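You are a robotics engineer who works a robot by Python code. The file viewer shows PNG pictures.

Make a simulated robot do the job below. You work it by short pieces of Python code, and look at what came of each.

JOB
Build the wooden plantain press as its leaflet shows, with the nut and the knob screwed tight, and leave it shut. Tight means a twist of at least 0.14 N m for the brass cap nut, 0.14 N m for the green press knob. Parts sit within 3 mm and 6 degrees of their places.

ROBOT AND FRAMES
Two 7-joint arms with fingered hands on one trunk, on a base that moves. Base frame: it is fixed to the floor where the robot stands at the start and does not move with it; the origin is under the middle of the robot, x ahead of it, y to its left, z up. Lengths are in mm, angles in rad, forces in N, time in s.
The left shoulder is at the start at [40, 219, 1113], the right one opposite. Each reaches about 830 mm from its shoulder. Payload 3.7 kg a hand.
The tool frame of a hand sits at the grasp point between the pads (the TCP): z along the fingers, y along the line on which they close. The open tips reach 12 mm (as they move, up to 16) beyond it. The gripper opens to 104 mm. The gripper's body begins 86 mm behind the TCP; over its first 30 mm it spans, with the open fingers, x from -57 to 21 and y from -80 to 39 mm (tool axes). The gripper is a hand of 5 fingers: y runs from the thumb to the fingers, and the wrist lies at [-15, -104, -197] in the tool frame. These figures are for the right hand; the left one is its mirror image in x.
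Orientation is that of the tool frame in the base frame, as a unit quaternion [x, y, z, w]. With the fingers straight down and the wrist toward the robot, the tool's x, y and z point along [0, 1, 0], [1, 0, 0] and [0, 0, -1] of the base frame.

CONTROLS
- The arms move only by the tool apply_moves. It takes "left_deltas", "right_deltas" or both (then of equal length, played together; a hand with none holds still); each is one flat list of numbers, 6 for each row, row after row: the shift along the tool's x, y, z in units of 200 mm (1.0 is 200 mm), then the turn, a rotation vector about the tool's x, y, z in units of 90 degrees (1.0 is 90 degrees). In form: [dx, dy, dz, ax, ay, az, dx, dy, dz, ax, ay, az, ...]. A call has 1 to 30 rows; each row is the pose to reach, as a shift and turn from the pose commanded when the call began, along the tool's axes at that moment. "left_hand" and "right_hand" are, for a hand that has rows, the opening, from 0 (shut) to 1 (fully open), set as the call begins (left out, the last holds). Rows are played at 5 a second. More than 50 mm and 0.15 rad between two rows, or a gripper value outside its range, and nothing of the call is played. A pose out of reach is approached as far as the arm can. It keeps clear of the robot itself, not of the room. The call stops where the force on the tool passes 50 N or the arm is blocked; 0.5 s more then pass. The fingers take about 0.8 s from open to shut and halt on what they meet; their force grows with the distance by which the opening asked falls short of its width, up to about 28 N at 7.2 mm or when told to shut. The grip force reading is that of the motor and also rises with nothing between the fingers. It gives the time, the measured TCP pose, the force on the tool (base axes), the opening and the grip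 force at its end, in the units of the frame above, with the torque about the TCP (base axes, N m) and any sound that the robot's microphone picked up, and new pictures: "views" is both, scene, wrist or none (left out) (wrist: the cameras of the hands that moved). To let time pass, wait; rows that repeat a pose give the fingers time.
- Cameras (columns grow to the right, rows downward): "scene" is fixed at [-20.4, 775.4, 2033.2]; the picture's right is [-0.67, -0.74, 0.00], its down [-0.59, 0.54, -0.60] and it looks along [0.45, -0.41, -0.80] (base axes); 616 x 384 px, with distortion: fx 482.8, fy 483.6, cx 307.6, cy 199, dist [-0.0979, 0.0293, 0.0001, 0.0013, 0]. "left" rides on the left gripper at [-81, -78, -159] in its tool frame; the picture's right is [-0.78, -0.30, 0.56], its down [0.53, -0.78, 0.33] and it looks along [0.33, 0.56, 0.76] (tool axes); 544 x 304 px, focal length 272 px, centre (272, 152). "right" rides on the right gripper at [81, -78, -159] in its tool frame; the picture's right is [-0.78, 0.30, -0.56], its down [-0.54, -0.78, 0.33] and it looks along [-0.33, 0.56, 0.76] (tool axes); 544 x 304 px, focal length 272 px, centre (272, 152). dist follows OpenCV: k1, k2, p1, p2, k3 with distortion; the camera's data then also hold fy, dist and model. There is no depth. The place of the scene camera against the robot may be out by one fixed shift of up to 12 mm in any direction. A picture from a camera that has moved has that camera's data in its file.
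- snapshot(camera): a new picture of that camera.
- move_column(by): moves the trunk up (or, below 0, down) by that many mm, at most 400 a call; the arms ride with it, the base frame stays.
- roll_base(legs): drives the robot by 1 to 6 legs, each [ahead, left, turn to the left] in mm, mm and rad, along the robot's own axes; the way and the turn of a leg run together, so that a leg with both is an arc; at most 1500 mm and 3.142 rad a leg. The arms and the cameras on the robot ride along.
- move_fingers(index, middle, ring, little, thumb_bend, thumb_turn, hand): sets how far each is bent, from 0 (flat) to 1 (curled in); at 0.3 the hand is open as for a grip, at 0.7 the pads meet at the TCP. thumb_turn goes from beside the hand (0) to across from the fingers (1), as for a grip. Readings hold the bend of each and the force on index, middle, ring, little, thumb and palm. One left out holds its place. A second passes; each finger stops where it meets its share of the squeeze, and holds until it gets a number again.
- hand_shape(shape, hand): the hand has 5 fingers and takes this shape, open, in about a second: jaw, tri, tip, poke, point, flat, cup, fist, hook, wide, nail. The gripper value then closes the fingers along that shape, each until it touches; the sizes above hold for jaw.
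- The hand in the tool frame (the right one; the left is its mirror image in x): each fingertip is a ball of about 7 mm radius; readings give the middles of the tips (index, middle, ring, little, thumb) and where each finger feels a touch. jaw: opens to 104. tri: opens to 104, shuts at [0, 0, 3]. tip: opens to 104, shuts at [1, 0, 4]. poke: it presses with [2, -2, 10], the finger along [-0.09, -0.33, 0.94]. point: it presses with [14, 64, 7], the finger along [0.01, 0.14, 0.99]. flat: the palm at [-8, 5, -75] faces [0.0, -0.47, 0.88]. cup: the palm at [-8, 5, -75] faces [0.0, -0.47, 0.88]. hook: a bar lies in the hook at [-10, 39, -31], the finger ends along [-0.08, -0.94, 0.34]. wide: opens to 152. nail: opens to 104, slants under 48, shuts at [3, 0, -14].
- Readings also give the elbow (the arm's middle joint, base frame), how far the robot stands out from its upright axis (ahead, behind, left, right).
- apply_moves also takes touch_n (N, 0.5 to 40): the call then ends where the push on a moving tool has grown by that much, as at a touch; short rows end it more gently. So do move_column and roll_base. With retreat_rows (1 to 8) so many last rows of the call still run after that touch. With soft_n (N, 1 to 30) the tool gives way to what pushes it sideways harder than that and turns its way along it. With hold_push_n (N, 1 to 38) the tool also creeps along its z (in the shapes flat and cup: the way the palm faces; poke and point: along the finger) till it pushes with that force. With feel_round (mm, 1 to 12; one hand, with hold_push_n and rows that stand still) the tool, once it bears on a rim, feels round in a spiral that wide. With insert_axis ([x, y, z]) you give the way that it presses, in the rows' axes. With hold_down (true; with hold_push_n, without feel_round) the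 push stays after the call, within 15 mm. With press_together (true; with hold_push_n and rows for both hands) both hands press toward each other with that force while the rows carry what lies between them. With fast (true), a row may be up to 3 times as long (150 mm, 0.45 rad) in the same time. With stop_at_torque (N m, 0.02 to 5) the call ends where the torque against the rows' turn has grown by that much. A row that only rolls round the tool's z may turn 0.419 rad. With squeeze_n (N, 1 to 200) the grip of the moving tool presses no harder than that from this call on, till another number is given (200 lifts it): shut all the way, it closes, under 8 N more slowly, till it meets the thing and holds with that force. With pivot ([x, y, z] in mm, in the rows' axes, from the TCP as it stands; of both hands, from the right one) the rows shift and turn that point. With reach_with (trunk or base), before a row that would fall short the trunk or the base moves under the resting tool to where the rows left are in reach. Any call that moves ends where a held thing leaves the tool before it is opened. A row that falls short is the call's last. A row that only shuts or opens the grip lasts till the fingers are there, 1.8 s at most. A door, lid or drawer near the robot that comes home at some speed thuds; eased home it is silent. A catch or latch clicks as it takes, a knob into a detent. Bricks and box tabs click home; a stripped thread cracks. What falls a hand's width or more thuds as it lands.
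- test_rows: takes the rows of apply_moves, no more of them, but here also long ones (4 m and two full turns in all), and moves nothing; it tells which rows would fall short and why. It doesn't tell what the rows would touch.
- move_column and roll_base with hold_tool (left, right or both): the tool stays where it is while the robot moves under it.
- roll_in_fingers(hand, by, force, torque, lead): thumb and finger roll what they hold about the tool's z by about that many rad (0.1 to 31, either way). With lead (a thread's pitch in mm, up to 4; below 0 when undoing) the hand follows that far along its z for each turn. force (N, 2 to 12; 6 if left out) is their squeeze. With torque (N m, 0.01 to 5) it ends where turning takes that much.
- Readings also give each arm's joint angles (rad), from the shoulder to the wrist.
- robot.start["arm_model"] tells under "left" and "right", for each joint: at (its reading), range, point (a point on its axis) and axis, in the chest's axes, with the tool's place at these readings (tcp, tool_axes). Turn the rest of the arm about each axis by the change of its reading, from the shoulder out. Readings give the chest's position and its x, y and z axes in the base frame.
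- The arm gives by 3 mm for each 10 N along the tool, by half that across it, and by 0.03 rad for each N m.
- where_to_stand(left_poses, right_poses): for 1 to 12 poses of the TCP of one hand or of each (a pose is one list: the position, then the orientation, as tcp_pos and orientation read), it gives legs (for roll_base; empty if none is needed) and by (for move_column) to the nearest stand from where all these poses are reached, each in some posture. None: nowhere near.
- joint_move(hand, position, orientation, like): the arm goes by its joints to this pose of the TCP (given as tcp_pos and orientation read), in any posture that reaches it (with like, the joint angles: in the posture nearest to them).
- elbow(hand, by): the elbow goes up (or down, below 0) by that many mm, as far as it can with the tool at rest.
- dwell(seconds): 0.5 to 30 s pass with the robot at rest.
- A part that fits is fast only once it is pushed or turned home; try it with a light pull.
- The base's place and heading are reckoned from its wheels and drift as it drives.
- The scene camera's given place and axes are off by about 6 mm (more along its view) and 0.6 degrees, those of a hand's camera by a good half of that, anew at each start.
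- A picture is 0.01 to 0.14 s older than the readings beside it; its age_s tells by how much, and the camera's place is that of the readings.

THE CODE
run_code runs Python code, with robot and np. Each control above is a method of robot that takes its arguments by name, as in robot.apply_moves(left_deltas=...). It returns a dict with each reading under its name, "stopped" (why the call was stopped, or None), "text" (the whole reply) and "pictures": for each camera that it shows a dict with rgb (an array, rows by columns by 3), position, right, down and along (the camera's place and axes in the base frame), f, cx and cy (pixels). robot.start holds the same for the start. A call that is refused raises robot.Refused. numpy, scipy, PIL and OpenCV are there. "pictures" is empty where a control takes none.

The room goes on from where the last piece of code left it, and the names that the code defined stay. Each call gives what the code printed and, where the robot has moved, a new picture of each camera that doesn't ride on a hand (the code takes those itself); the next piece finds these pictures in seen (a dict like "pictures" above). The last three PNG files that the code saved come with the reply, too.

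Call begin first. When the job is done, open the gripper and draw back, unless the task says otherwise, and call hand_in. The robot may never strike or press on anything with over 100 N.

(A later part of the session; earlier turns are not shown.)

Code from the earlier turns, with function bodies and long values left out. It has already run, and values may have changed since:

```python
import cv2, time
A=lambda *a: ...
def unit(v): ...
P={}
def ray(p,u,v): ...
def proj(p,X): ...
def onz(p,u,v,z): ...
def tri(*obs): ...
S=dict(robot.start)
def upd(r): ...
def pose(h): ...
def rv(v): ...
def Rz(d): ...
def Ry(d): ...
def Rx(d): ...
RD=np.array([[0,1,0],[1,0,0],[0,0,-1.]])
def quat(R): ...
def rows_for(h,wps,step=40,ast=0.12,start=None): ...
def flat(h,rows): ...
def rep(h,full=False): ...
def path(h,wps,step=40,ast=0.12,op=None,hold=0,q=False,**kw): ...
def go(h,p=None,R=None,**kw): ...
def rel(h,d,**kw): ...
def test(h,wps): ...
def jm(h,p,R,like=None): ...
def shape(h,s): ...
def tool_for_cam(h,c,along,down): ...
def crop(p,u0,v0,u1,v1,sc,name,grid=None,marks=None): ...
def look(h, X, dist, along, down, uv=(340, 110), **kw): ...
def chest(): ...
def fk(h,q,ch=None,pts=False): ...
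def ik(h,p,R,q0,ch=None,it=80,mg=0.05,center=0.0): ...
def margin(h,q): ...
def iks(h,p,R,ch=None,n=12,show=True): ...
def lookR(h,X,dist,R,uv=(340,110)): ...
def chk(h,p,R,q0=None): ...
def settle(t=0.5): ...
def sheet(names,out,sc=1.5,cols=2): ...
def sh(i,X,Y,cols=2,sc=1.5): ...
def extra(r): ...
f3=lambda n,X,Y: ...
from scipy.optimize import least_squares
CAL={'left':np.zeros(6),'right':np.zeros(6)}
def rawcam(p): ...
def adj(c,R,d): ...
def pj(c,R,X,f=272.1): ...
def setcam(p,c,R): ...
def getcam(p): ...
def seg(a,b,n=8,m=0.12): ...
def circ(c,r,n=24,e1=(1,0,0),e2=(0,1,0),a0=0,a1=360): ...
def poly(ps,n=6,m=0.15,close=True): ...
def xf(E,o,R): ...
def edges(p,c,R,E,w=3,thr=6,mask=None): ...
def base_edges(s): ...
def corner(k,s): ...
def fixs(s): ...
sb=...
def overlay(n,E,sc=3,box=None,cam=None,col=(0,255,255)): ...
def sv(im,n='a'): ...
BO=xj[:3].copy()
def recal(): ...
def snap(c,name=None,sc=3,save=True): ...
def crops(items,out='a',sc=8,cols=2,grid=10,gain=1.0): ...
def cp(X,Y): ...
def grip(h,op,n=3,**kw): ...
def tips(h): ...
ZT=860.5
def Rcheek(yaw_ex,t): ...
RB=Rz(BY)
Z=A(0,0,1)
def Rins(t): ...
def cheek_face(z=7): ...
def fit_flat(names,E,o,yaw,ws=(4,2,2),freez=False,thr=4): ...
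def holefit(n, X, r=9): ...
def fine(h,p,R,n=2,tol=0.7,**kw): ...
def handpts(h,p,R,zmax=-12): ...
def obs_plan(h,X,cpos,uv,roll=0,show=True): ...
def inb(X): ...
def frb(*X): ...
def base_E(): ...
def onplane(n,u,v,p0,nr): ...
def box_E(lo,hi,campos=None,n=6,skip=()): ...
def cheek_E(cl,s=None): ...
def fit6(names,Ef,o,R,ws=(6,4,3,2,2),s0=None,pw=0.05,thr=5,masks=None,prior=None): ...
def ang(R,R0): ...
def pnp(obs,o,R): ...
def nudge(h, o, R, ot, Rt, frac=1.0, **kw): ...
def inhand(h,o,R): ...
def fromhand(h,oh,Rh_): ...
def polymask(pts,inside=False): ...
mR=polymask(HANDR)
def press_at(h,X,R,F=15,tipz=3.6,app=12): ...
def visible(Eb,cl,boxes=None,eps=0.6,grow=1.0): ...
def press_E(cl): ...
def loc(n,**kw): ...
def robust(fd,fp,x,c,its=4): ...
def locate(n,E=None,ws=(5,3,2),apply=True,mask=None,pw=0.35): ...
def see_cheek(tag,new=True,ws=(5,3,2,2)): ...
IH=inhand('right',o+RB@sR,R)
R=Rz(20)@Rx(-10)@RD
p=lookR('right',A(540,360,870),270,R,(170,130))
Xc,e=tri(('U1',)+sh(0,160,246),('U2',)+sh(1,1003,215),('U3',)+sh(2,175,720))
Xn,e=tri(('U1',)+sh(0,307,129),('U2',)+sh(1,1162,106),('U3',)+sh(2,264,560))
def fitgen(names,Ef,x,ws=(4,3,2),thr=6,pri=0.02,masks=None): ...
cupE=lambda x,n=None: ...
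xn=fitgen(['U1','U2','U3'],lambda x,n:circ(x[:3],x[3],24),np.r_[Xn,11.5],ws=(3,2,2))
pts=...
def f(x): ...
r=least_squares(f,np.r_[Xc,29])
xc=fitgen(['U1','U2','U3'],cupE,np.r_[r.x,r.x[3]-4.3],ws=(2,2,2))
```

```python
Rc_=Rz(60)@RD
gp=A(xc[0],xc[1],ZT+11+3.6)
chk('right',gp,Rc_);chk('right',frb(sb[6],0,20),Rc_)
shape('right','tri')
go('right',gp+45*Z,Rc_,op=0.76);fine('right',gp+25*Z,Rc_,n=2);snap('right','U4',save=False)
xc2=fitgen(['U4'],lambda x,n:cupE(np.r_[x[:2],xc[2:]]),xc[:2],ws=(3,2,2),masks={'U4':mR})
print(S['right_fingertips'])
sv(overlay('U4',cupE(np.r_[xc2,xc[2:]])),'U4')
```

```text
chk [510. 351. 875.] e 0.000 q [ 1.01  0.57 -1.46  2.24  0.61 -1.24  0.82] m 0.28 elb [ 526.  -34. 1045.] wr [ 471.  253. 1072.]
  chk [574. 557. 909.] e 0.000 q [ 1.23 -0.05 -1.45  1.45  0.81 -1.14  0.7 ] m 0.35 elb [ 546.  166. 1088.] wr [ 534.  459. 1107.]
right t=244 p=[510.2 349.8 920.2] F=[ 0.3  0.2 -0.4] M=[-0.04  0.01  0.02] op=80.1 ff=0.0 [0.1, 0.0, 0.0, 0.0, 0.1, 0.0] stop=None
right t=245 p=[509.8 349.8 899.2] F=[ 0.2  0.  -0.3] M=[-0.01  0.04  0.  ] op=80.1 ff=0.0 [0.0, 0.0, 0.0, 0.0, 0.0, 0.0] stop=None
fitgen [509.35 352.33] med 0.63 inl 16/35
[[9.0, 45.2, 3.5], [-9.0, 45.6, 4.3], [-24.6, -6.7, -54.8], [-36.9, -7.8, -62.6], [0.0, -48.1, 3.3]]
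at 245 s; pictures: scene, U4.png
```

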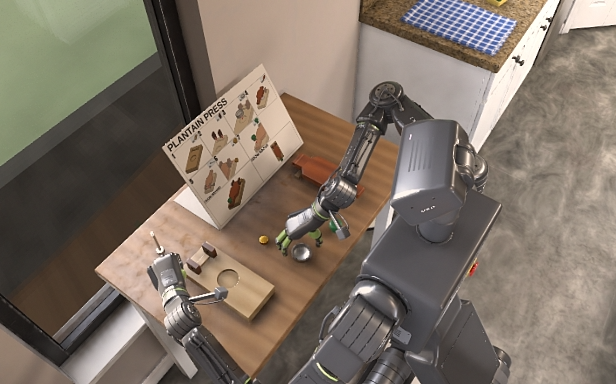

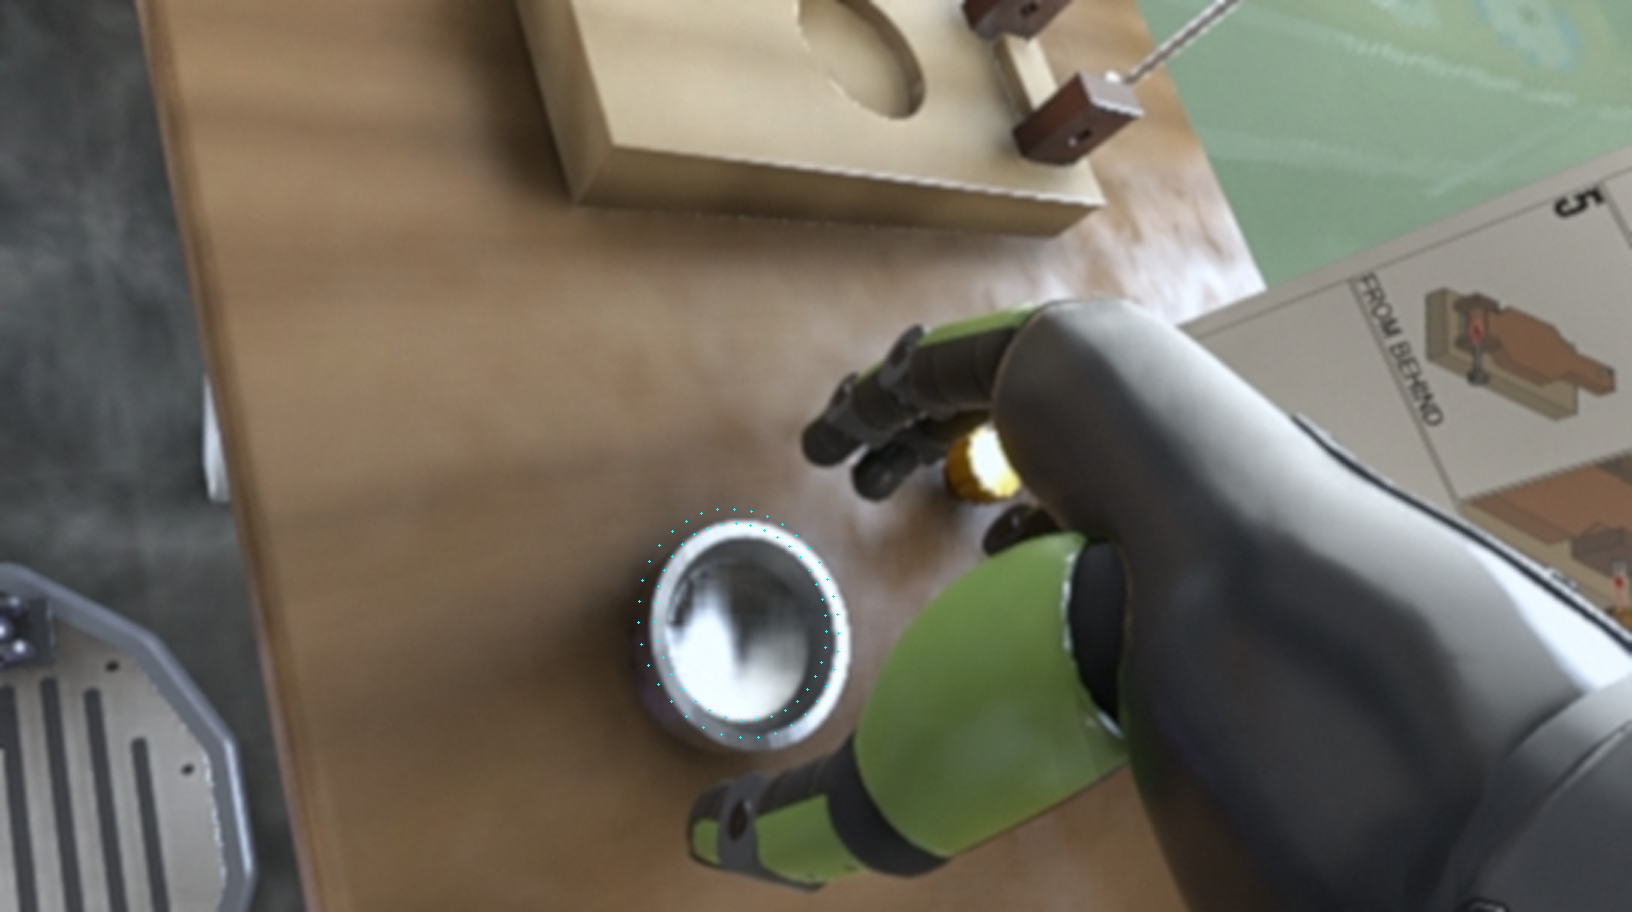

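```python
p4=[f3('U4',*q) for q in [(650,610),(852,640),(745,519),(765,750)]]
pts2=pts+p4
def f(x): return [np.linalg.norm((onz(*q,x[2])-x[:3])[:2])-x[3] for q in pts2]
r=least_squares(f,xc[:4]);print(r.x,A(r.fun))
def f(x): return [np.linalg.norm((onz(*q,876)[:2]-x[:2]))-x[2] for q in p4]
r4=least_squares(f,[510,351,29]);print(r4.x,A(r4.fun))
xc2=fitgen(['U4'],lambda x,n:cupE(np.r_[x[:2],876,x[2],x[2]-4.1]),r4.x,ws=(2,2))
print(loc('U4',apply=False,ws=(7,5,3,2)))
```

```text
[510.8  350.37 876.32  29.34] [ 0.67 -1.02  0.84 -0.42 -0.65  0.58  0.07 -0.04  0.89 -1.42  0.15  0.25 -0.76  1.32 -1.57  1.1 ]
[511.83 349.07  29.43] [ 0.26  0.24 -0.26 -0.24]
fitgen [511.3  348.8   28.85] med 0.17 inl 65/68
locate U4 [-2.16 -0.79 -2.09  0.11  0.64 -1.24] med 0.20 inl 112/147 origin shift [ 2.88 -1.39 -1.06]
[ 2.88 -1.39 -1.06]
at 245 s; pictures: none, as the robot has not moved
```

```python
gp=A(511.3,348.8,ZT+11+3.6)+1.5*Rc_[:,1]
go('right',gp,Rc_,step=5,touch_n=3)
grip('right',0.0,n=6,squeeze_n=12);rep('right');print(S['right_fingertips'],S['right_touch'])
snap('right','U5',save=False)
rel('right',25*Z,step=8);settle();snap('right','U6',save=False);print(S['right_touch'])
crops([('U5',270,205,70,70),('U6',270,205,70,70)],sc=5)
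OBS3=obs_plan('left',frb(sb[6],0,5),frb(-150,150,110),(420,150),30)
```

```text
right t=247 p=[512.7 352.1 875.9] F=[ 0.2  0.2 -0.1] M=[-0.02  0.01 -0.03] op=80.1 ff=0.1 [0.1, 0.0, 0.0, 0.0, 0.0, 0.0] stop=None
right t=249 p=[513.  352.3 876.2] F=[-0.8 -0.2  0.1] M=[-0.01  0.04  0.02] op=46.5 ff=11.8 [6.5, 5.5, 0.0, 0.1, 11.9, 0.0] stop=None
[[8.8, 29.5, 4.6], [-8.8, 28.1, 3.8], [-25.7, -6.9, -64.6], [-36.3, -7.0, -68.8], [0.1, -36.0, 3.3]] [[6.4, 24.0, 3.1], [-6.7, 23.8, 3.8], None, None, [0.0, -31.2, 2.0]]
right t=250 p=[513.4 350.2 901.2] F=[-0.1 -0.1 -1. ] M=[ 0.01 -0.05 -0.02] op=46.8 ff=12.4 [6.5, 5.5, 0.0, 0.0, 12.1, 0.0] stop=None
[[7.1, 24.1, 3.8], [-7.5, 23.8, 3.6], None, None, [-0.5, -31.0, 2.8]]
  chk [647. 622. 919.] e 0.000 q [ 0.42  0.61 -0.06  1.38  1.77 -1.25 -1.23] m 0.75 elb [255. 698. 966.] wr [ 530.  787. 1016.]
     zmin 909 bolt 97 target 88
at 251 s; pictures: scene, a.png
```

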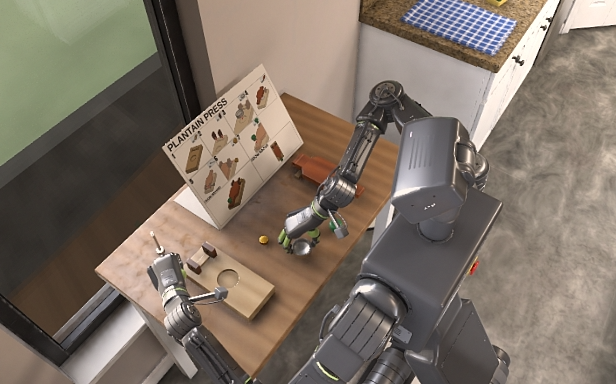

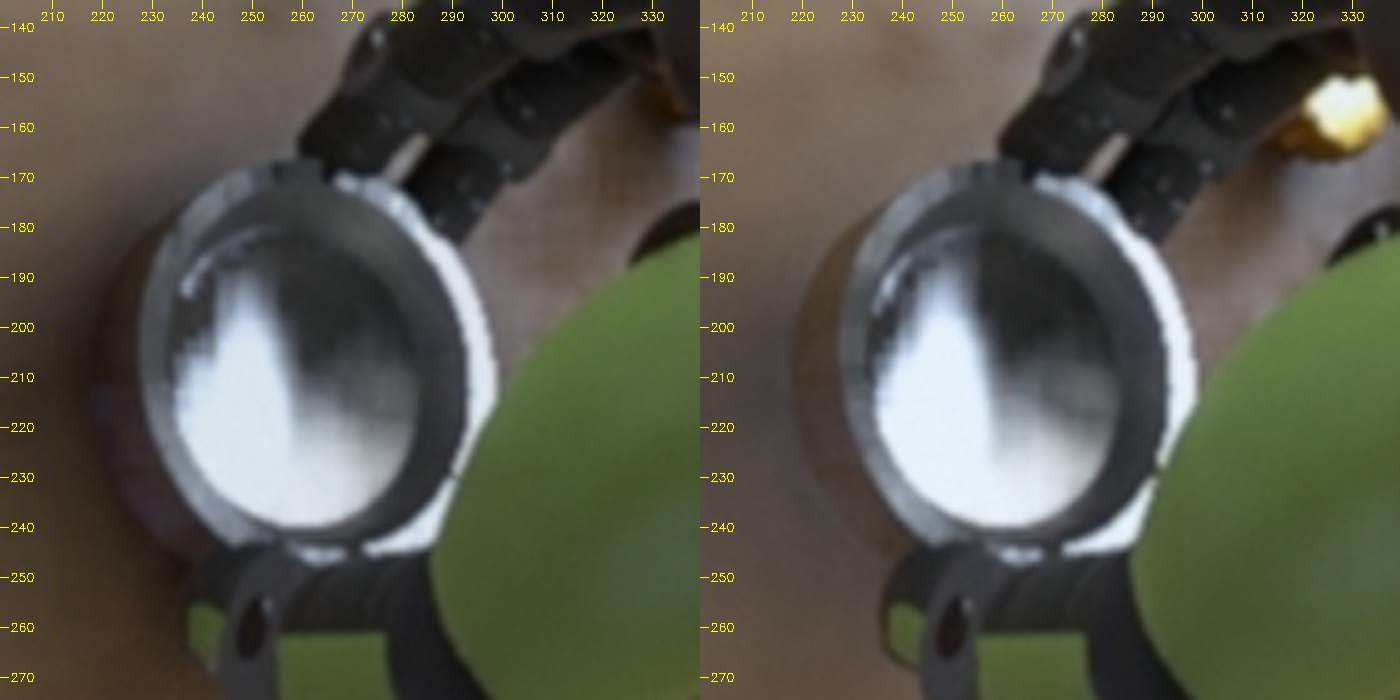

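```python
OBS3=obs_plan('left',frb(sb[6],0,5),frb(-205,170,110),(430,150),30);print(inb(OBS3[0]))
go('left',*OBS3,step=15)
path('right',[(pose('right')[0]*A(1,1,0)+Z*950,None),(frb(sb[6],0,60),Rc_),(frb(sb[6],0,28),Rc_)],step=20)
settle();snap('left','V1');snap('right','W1')
```

```text
chk [607. 665. 938.] e 0.000 q [ 0.15  0.58  0.25  1.6   1.76 -1.15 -1.15] m 0.86 elb [191. 681. 939.] wr [ 447.  804. 1011.]
     zmin 922 bolt 154 target 115
[-35.05  98.36  48.96]
left t=253 p=[607.3 663.6 938.2] F=[ 0.3 -0.2  0.1] M=[-0.01  0.01 -0.02] op=0.0 ff=0.0 [0.1, 0.0, 0.0, 0.0, 0.0, 0.1] stop=None
right t=257 p=[573.1 557.8 918.4] F=[ 0.   0.1 -0.1] M=[-0.01 -0.01 -0.01] op=46.8 ff=11.9 [6.4, 5.5, 0.0, 0.0, 11.9, 0.0] stop=None
at 258 s; pictures: scene, V1.png, W1.png
```

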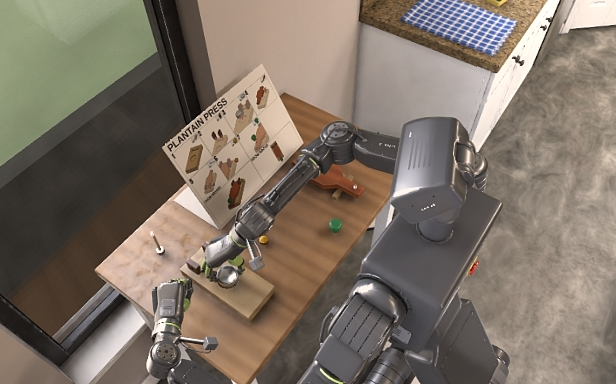

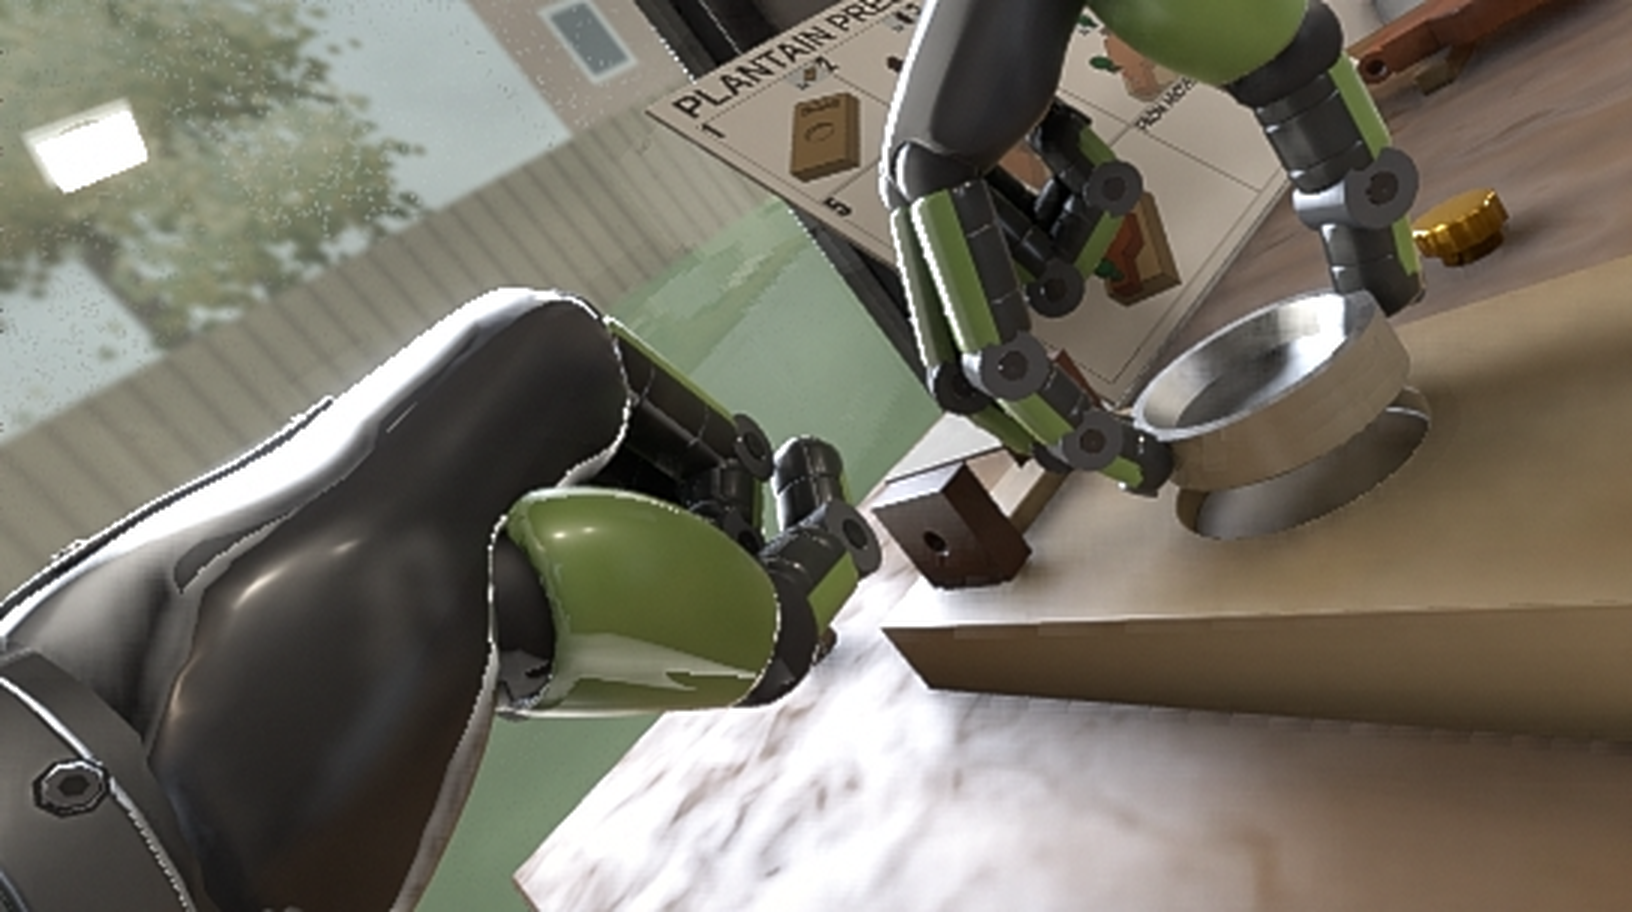

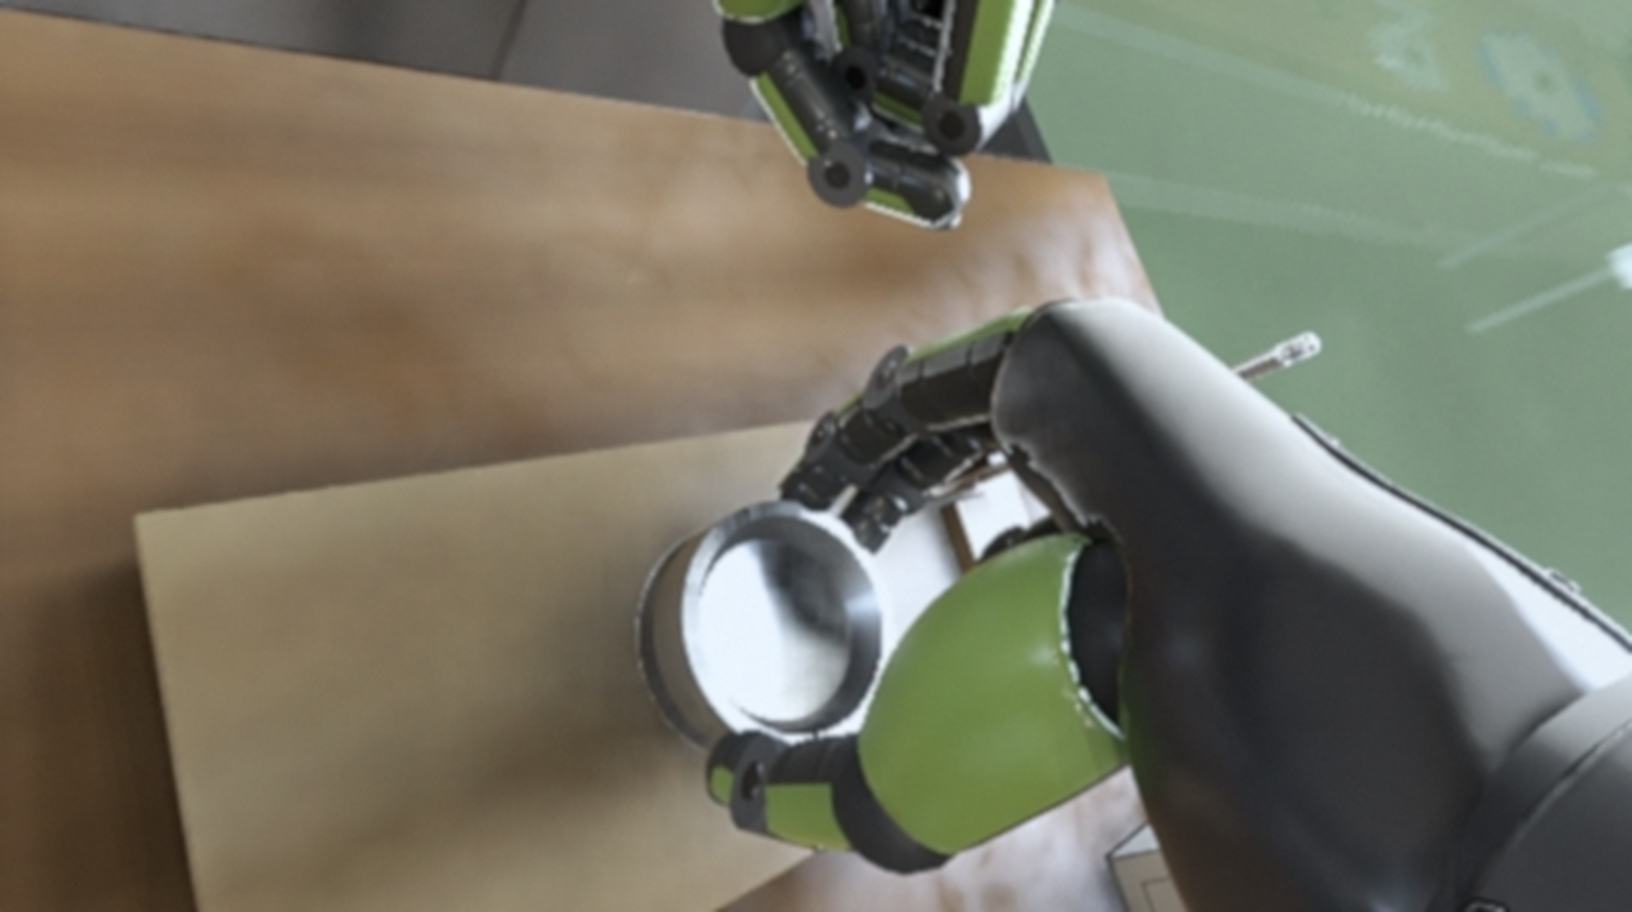

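```python
def cup_E(cl,s=(29,25,17)):
    r,ri,h=s;a=np.degrees(np.arctan2(cl[1],cl[0]));d=np.hypot(cl[0],cl[1]);b=np.degrees(np.arccos(min(1,29/d)))
    E=[circ((0,0,0),r,40),circ((0,0,0),ri,30),circ((0,0,-h),r,24,a0=a-b+6,a1=a+b)]
    for g in (1,-1):
        t=np.radians(a+g*b);E.append(seg((r*np.cos(t),r*np.sin(t),0),(r*np.cos(t),r*np.sin(t),-h),5))
    return np.vstack(E)
def see_cup(tag,new=True,ws=(4,3,2,2),s0=None):
    if new: snap('left','V'+tag,save=False);snap('right','W'+tag,save=False)
    o,R=fromhand('right',*IH)
    def hullmask(n):
        cam=adj(*rawcam(P[n]),CAL[P[n]['hand']])
        return polymask(cv2.convexHull(pj(*cam,xf(np.vstack([circ((0,0,z),31.5) for z in (2,-19)]),o,R)[:,:3]).astype(np.float32))[:,0])
    sL=loc('V'+tag,mask=hullmask('V'+tag),ws=(6,4,3,2));m2=hullmask('W'+tag)
    sR=loc('W'+tag,mask=lambda uv:mR(uv)&m2(uv),ws=(6,4,3,2))
    o=o-RB@sR
    o,R,s,Es=fit6(['V'+tag,'W'+tag],cup_E if s0 is not None else (lambda cl:cup_E(cl,CS)),o,R,ws=ws,prior=A(.1,.1,.1,.3,.3,3),masks={'W'+tag:mR},thr=4,s0=s0)
    print('cup',inb(o)-A(sb[6],0,0),'axis',R[:,2]@RB*57.3,'inhand',inhand('right',o+RB@sR,R)[0],s)
    u,v=pj(*getcam('V'+tag),o-10*Z)[0]
    Eb=lambda n:xf(press_E(inb(getcam(n)[0])),BO,RB)
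    crops([('V'+tag,u,v,62,56,np.vstack([Es[0],Eb('V'+tag)])),('W'+tag,255,210,62,56,np.vstack([Eb('W'+tag),Es[1]]))],sc=6,gain=1.2)
    return o,R,sR,s
Rh=pose('right')[1];IH=(A(0,-2.5,-1.5),Rh.T@RB)
o,R,sR,s=see_cup('1',False,s0=A(29,25,17))
```

```text
locate V1 [ 0.73 -0.83  0.97 -0.95  0.06 -0.98] med 0.18 inl 117/154 origin shift [-0.32  1.08  0.53]
locate W1 [-0.07 -0.98  0.42  0.51 -0.38 -0.27] med 0.07 inl 49/51 origin shift [-0.25 -1.6   0.13]
fit6 [-1.51 -1.11 -1.73 -0.09 -0.21 -0.   28.58 24.92 15.26] med 0.17 inl 103/138
cup [-3.29 -0.24 28.8 ] axis [-0.36  0.25 57.3 ] inhand [ 0.76 -4.22  0.23] [28.58 24.92 15.26]
at 258 s; pictures: a.png
```

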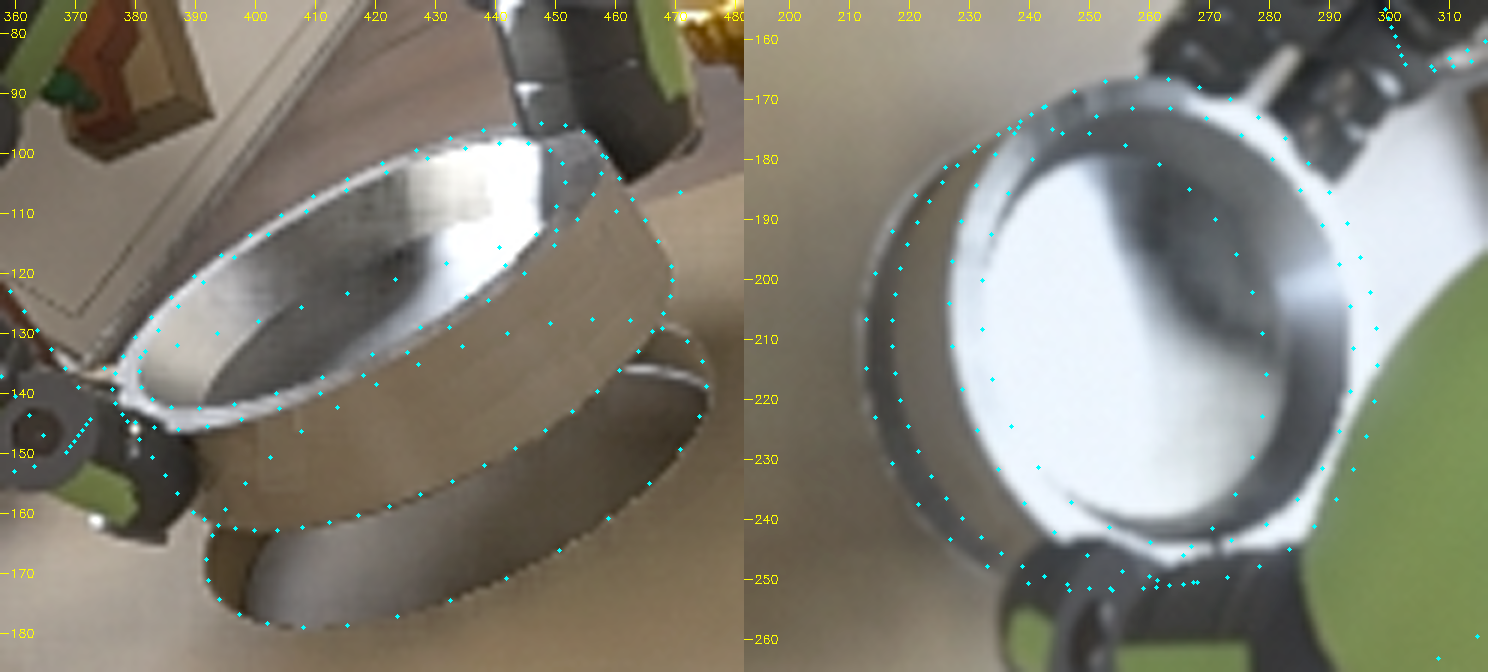

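```python
CS=s;IH=inhand('right',o+RB@sR,R)
rel('right',frb(sb[6],0,15.3+2.5)-o,step=3,hold=1);settle()
o,R,sR,s=see_cup('2')
```

```text
right t=259 p=[577.3 558.2 907.5] F=[-0.2 -0.2 -1. ] M=[-0.01  0.01 -0.01] op=46.6 ff=12.2 [6.5, 5.8, 0.0, 0.0, 12.1, 0.0] stop=None
locate V2 [ 0.9  -1.03  0.22 -1.1  -0.29 -0.77] med 0.14 inl 110/135 origin shift [0.18 0.65 0.3 ]
locate W2 [-0.23 -1.19  0.29  0.65 -0.26  0.46] med 0.06 inl 40/42 origin shift [-0.09 -1.78  0.03]
fit6 [-0.5   0.26 -0.28 -0.12  0.06  0.  ] med 0.24 inl 86/122
cup [-0.04  0.06 17.52] axis [-0.2   0.45 57.3 ] inhand [ 1.31 -4.25  0.51] []
at 259 s; pictures: scene, a.png
```

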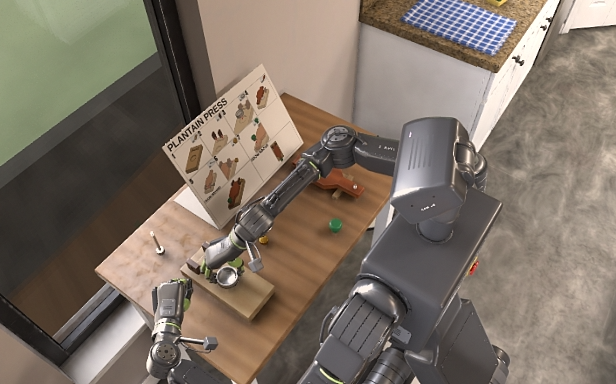

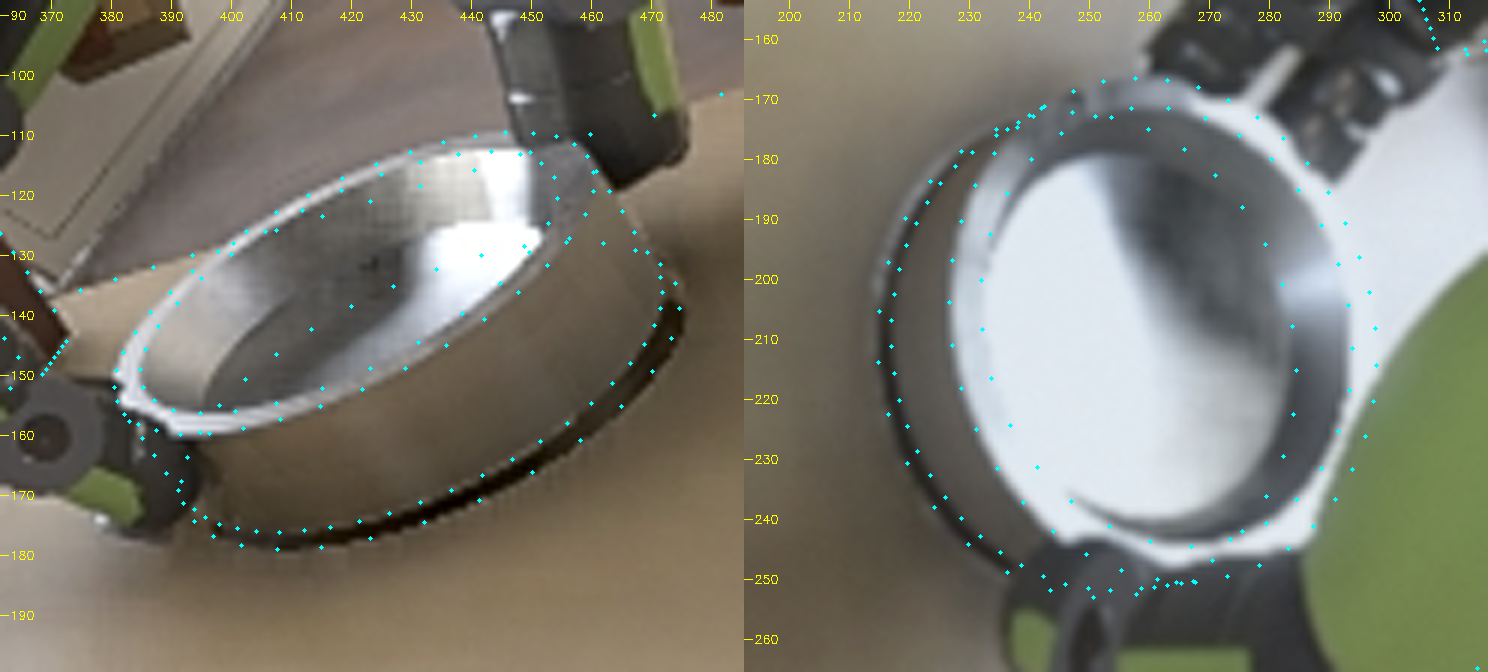

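```python
IH=inhand('right',o+RB@sR,R)
rel('right',-12*Z,step=1,touch_n=2.5);print(S['right_touch']);settle()
o,R,sR,s=see_cup('3')
```

```text
>> stopped in row 8 (right hand): the force on the tool changed by as much as was asked; the commanded pose now lies on the row's line, as far along as the tool got
right t=261 p=[576.7 558.4 902.2] F=[ 0.3 -0.8 -1. ] M=[0.   0.01 0.02] op=46.6 ff=12.2 [6.7, 5.8, 0.1, 0.1, 12.1, 0.1] stop=stopped in row 8 (right hand): the force on the tool changed by as much as was asked; the commanded pose now lies on the row's line, as far along as the tool got
[[7.0, 24.9, 3.9], [-6.9, 22.9, 4.2], None, None, [0.1, -30.4, 2.8]]
locate V3 [ 0.77 -1.11  0.16 -1.18 -0.16 -0.71] med 0.14 inl 106/132 origin shift [0.26 0.58 0.29]
locate W3 [-1.24 -0.56  0.87  0.59 -0.8   0.17] med 0.08 inl 39/42 origin shift [ 0.68 -1.75  1.56]
fit6 [ 1.63 -1.9   0.64  0.94 -1.72 -0.  ] med 0.62 inl 50/113
cup [-0.56 -0.84 11.03] axis [-3.85 -0.69 57.17] inhand [-1.05 -5.08 -0.14] []
at 262 s; pictures: scene, a.png
```

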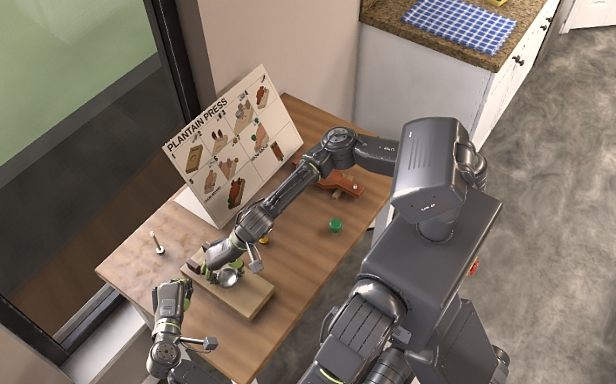

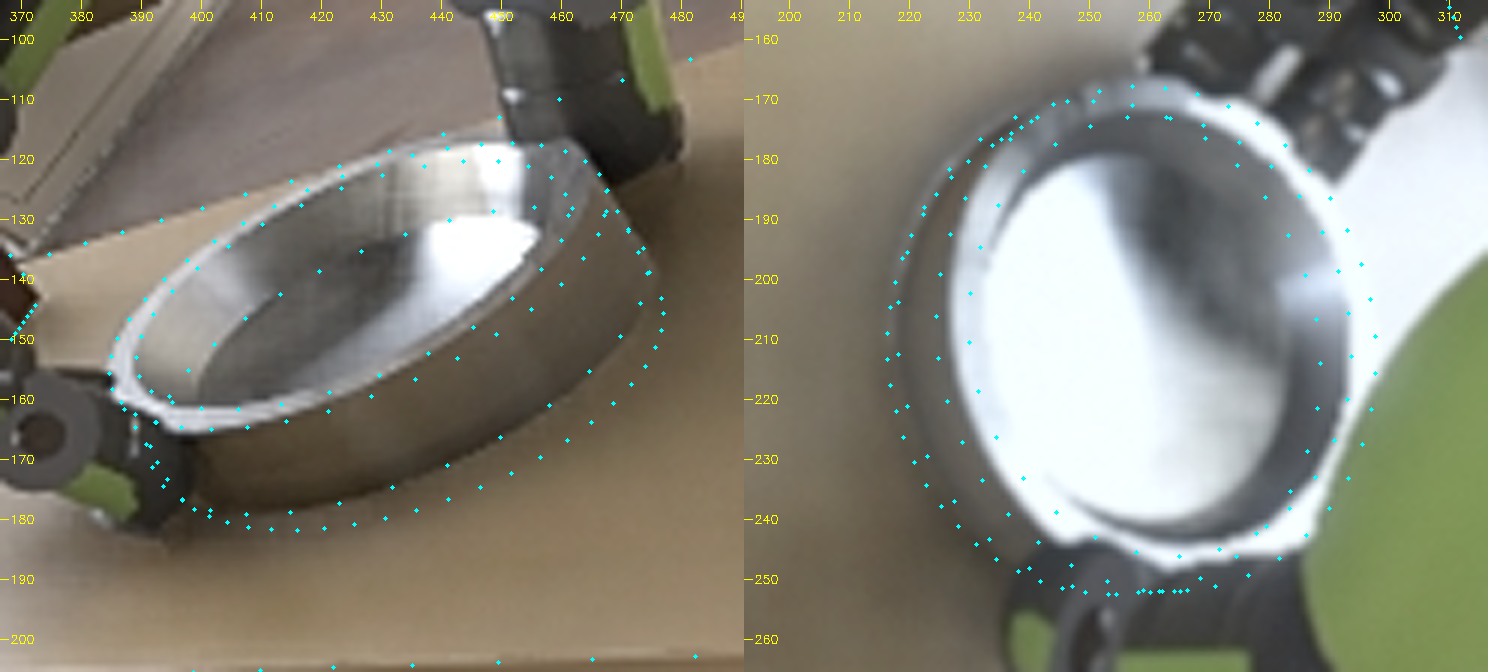

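```python
rel('right',0.7*Z,q=True)
grip('right',0.66,n=4);rel('right',35*Z,step=10)
snap('left','V4',save=False)
shape('right','tip');grip('right',0.0,n=4,squeeze_n=8)
p=frb(sb[6],0,25)+2.5*Rc_[:,1]
go('right',p,Rc_,step=10)
go('right',p-25*Z,Rc_,step=2,touch_n=2.5);print(inb(tips('right')[[0,4]]))
go('right',pose('right')[0]-8*Z,step=1,touch_n=14);print(inb(tips('right')[[0,4]]))
rel('right',60*Z,step=12);settle()
snap('left','V5',save=False);loc('V5')
xx=fitgen(['V5'],lambda x,n:xf(np.vstack([circ((sb[6],0,x[0]),CS[0],40),circ((sb[6],0,x[0]),CS[1],30)]),BO,RB),[6.0],ws=(3,2))
crops([('V4',432,150,62,56),('V5',432,150,62,56,xf(circ((sb[6],0,xx[0]),CS[0],40),BO,RB))],sc=6,gain=1.2)
```

```text
right t=265 p=[576.  559.4 937.5] F=[-0.9 -0.1 -0.5] M=[ 0.01 -0.01  0.  ] op=70.2 ff=0.0 [0.1, 0.1, 0.1, 0.0, 0.0, 0.0] stop=None
right t=272 p=[574.7 556.9 914.9] F=[-0.6 -0.4 -0.4] M=[0.01 0.   0.05] op=0.0 ff=7.7 [0.0, 0.0, 0.0, 0.0, 0.0, 0.0] stop=None
   >> stopped in row 11 (right hand): the force on the tool changed by as much as was asked; the commanded pose now lies on the row's line, as far along as the tool got
right t=274 p=[575.  558.6 899.4] F=[0.5 0.5 1.1] M=[ 0.03 -0.01 -0.01] op=0.0 ff=8.5 [0.0, 0.1, 0.1, 0.0, 0.1, 0.0] stop=stopped in row 11 (right hand): the force on the tool changed by as much as was asked; the commanded pose now lies on the row's line, as far along as the tool got
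[[-87.65   5.96   5.77]
 [-90.93  -3.48   7.16]]
right t=276 p=[575.3 558.8 899.2] F=[-1.4 -2.8 12.6] M=[-0.09  0.07 -0.03] op=0.0 ff=7.5 [0.0, 0.0, 0.0, 0.0, 20.0, 0.0] stop=None
[[-87.32   6.12   5.6 ]
 [-90.58  -3.34   6.93]]
right t=278 p=[575.6 559.1 949.7] F=[ 0.7 -0.2  0.1] M=[-0.02  0.01 -0.02] op=0.0 ff=8.0 [0.0, 0.0, 0.0, 0.0, 0.0, 0.1] stop=None
locate V5 [ 0.77 -0.54  0.68 -0.69 -0.14 -1.06] med 0.16 inl 167/191 origin shift [-0.19  0.87  0.43]
fitgen [7.05] med 1.11 inl 11/43
at 278 s; pictures: scene, a.png
```

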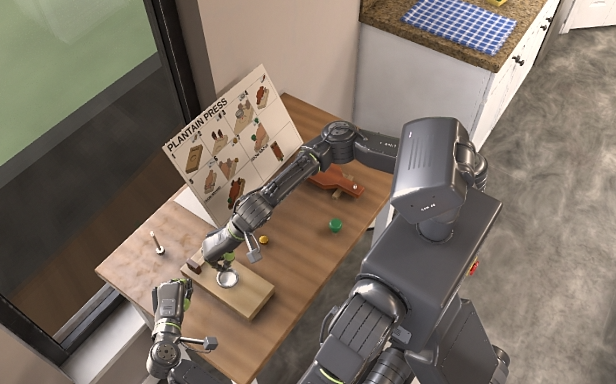

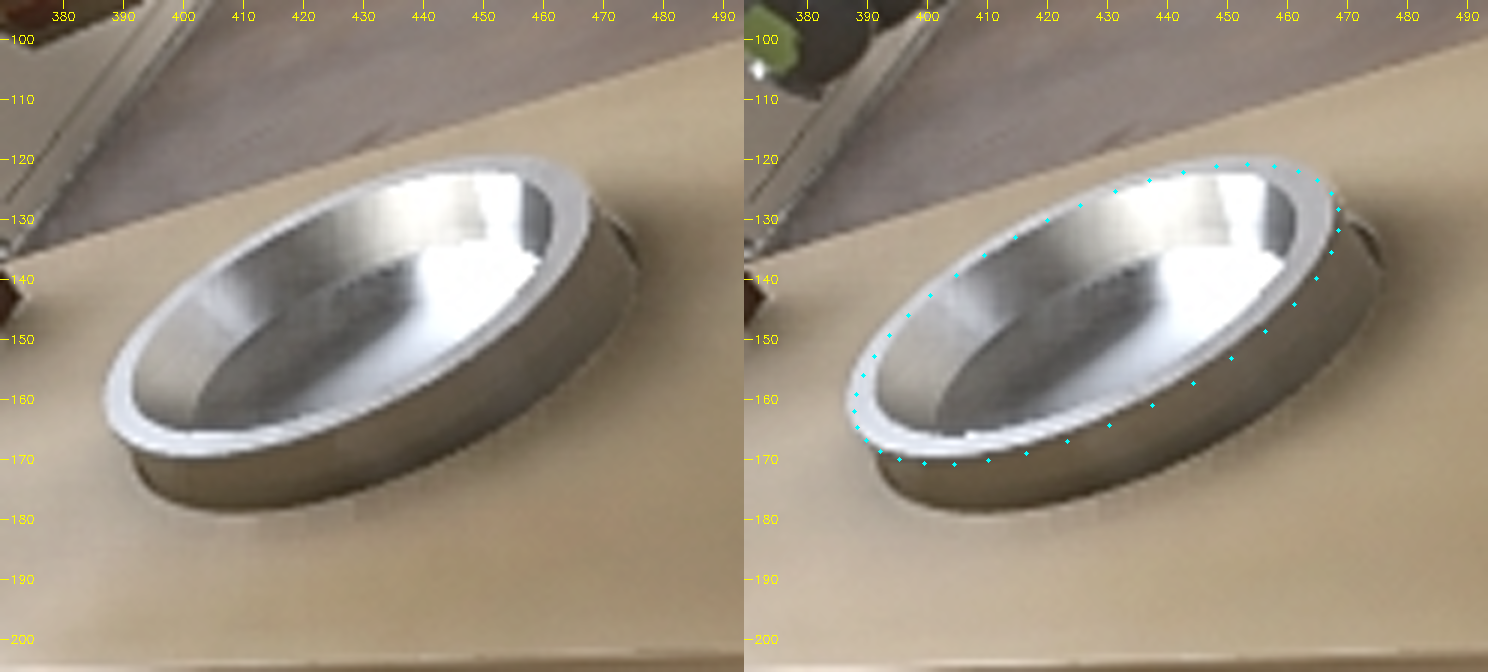

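```python
o,R,_,_=fit6(['V5'],lambda cl:np.vstack([circ((0,0,0),CS[0],40),circ((0,0,0),CS[1],30)]),frb(sb[6],0,8.6),RB,ws=(2,2),prior=A(1,1,.1,.1,.1,3));print(inb(o),R[:,2]@RB*57.3)
LVc=A(670,115,895)
vs=[(Rz(20)@RD,330,(150,130)),(Rz(60)@Ry(5)@RD,320,(150,130)),(Rz(-10)@Rx(-20)@RD,320,(160,130))]
for R,d,uv in vs: chk('right',lookR('right',LVc,d,R,uv),R)
go('right',[620,400,1030],Rz(40)@RD,op=0.5)
for i,(R,d,uv) in enumerate(vs):
    go('right',lookR('right',LVc,d,R,uv),R,q=True);settle();snap('right',f'G{i+1}',save=False)
sheet(['G1','G2','G3'],'a')
```

```text
fit6 [-0.14  0.13 -0.02 -0.1  -0.13 -0.  ] med 0.07 inl 65/67
[-90.85   0.16   8.58] [-0.21  0.24 57.3 ]
  chk [ 640.   -1. 1032.] e 0.000 q [ 1.14  1.65 -1.04  2.21  1.36 -1.05  0.51] m 0.30 elb [ 326. -243. 1211.] wr [ 547.  -51. 1229.]
  chk [ 730.   21. 1028.] e 0.000 q [ 1.25  1.22 -1.04  1.59  1.73 -1.31 -0.51] m 0.69 elb [ 444. -191. 1169.] wr [ 699.  -62. 1234.]
  chk [ 595.   85. 1044.] e 0.000 q [ 1.87  0.97 -1.74  2.41  1.15 -1.93  1.6 ] m 0.08 elb [ 499. -137. 1252.] wr [ 502.  156. 1235.]
right t=282 p=[ 620.9  398.6 1030.9] F=[-0.1 -0.9  0.6] M=[ 0.    0.01 -0.01] op=51.4 ff=0.2 [0.0, 0.1, 0.0, 0.0, 0.0, 0.0] stop=None
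at 291 s; pictures: scene, a.png
```

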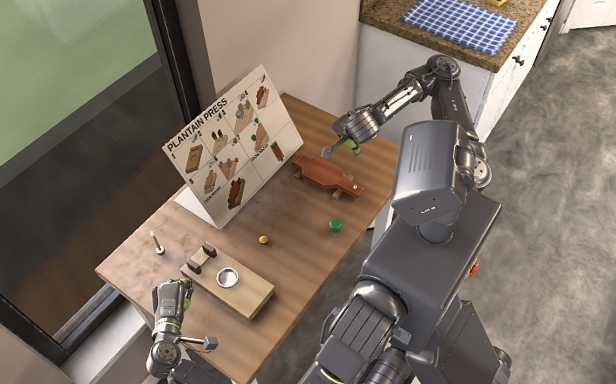

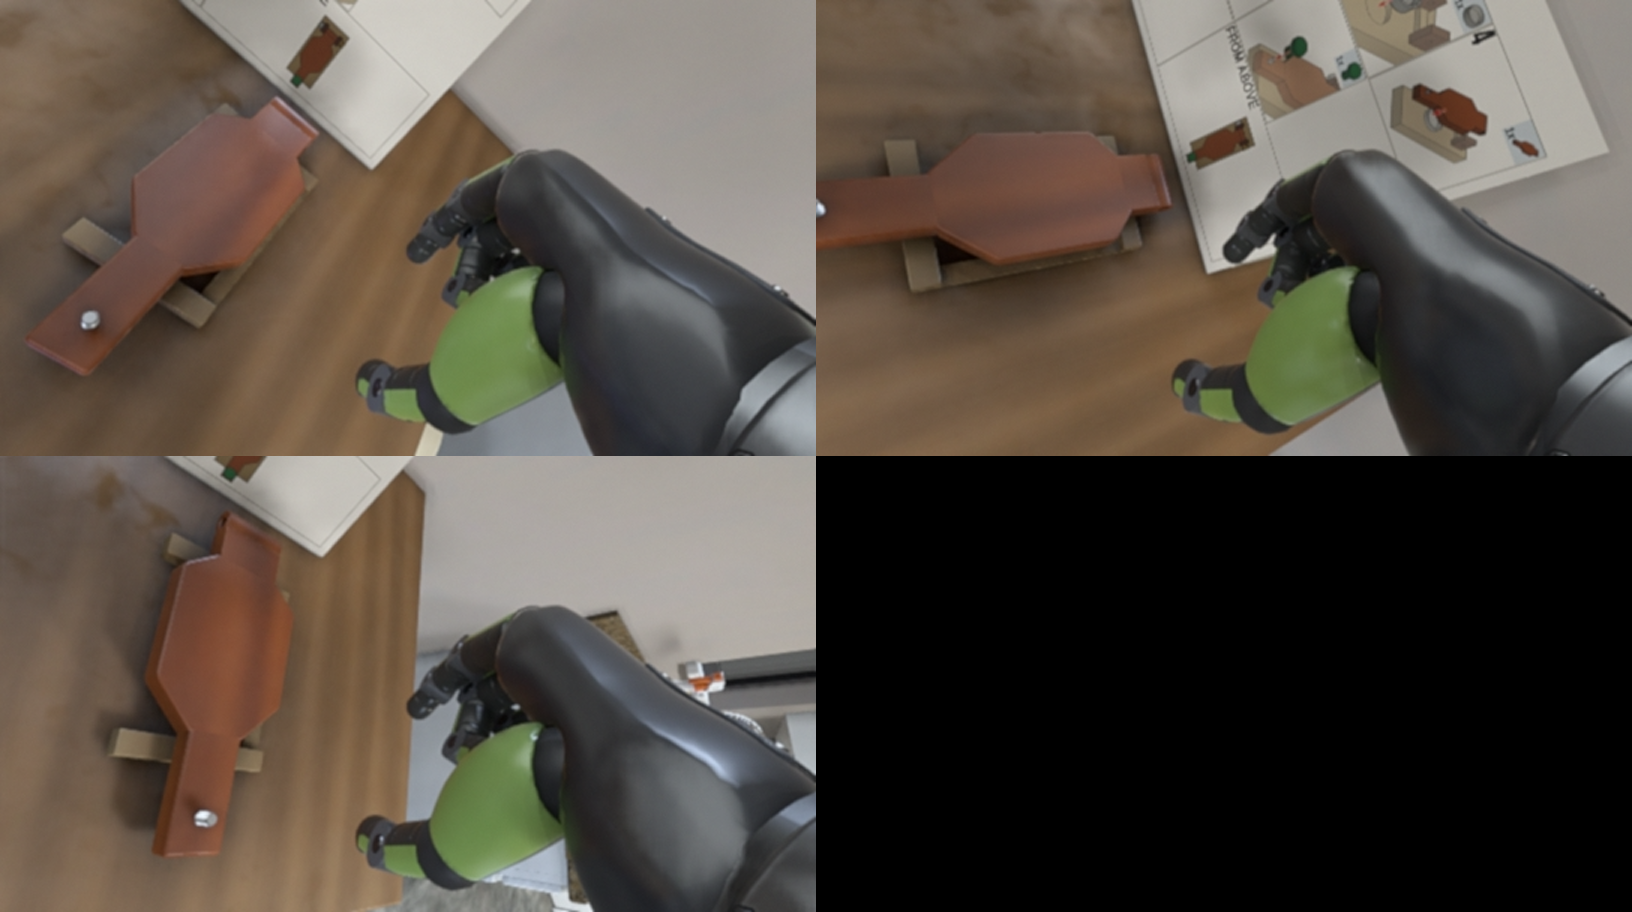

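```python
g=lambda i,X,Y:(f'G{i+1}',)+sh(i,X,Y)
LK=dict(endL=[g(0,25,342),g(2,166,853)],endR=[g(0,87,374),g(2,219,852)],neckL=[g(0,134,236),g(1,931,176),g(2,187,732)],neckR=[g(0,181,271),g(1,936,233),g(2,240,734)],
 shL=[g(0,133,181),g(1,973,133),g(2,159,674)],shR=[g(0,233,263),g(1,996,260),g(2,285,692)],sh2L=[g(0,214,113),g(1,1090,134),g(2,182,565)],sh2R=[g(0,303,190),g(1,1119,240),g(2,292,614)],
 tL=[g(0,252,117),g(1,1120,155),g(2,221,555)],tR=[g(0,296,157),g(1,1131,209),g(2,277,580)],teL=[g(0,276,98),g(1,1158,155),g(2,229,513)],teR=[g(0,318,132),g(1,1169,204),g(2,281,542)],stud=[g(0,90,323),g(2,210,818)])
LT={k:tri(*o) for k,o in LK.items()}
ax=unit(((LT['teL'][0]+LT['teR'][0])-(LT['endL'][0]+LT['endR'][0]))*A(1,1,0));ly=np.degrees(np.arctan2(ax[1],ax[0]));lo=(LT['teL'][0]+LT['teR'][0])/2
print(ly,lo)
for k,(X,e) in LT.items(): print(k,X,(X-lo)@Rz(ly),e)
crops([('G1',185,90,50,40),('G2',215,122,50,40),('G3',160,62,50,40),('V1',470,35,50,35+5)],gain=1.3)
```

```text
13.208262604908871 [769.72 140.51 894.02]
endL [533.8  102.47 890.79] [-238.37   16.87   -3.23] [1.48 1.48]
endR [541.32  69.57 890.56] [-238.57  -16.87   -3.45] [0.52 0.52]
neckL [606.63 121.69 890.72] [-163.08   18.95   -3.3 ] [0.19 0.98 0.86]
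neckR [614.84  86.2  890.03] [-163.2   -17.48   -3.99] [1.89 2.41 3.99]
shL [628.92 153.04 895.9 ] [-134.21   44.37    1.88] [2.13 1.35 1.57]
shR [648.41  69.41 898.2 ] [-134.35  -41.5     4.19] [ 8.95  3.62 11.64]
sh2L [707.34 171.5  892.18] [-53.65  44.43  -1.84] [1.21 0.19 1.27]
sh2R [727.95  84.69 890.68] [-53.42 -44.8   -3.34] [1.95 1.57 0.65]
tL [729.66 154.73 896.64] [-35.76  23.     2.63] [0.69 0.54 0.89]
tR [739.07 109.94 896.87] [-36.83 -22.75   2.86] [1.48 1.43 2.62]
teL [765.24 162.42 892.9 ] [ 0.65 22.36 -1.12] [0.97 0.57 0.71]
teR [774.2  118.59 895.13] [ -0.65 -22.36   1.12] [1.04 2.29 2.22]
stud [558.45  90.14 901.47] [-217.19   -0.77    7.45] [1.13 1.13]
at 291 s; pictures: a.png
```

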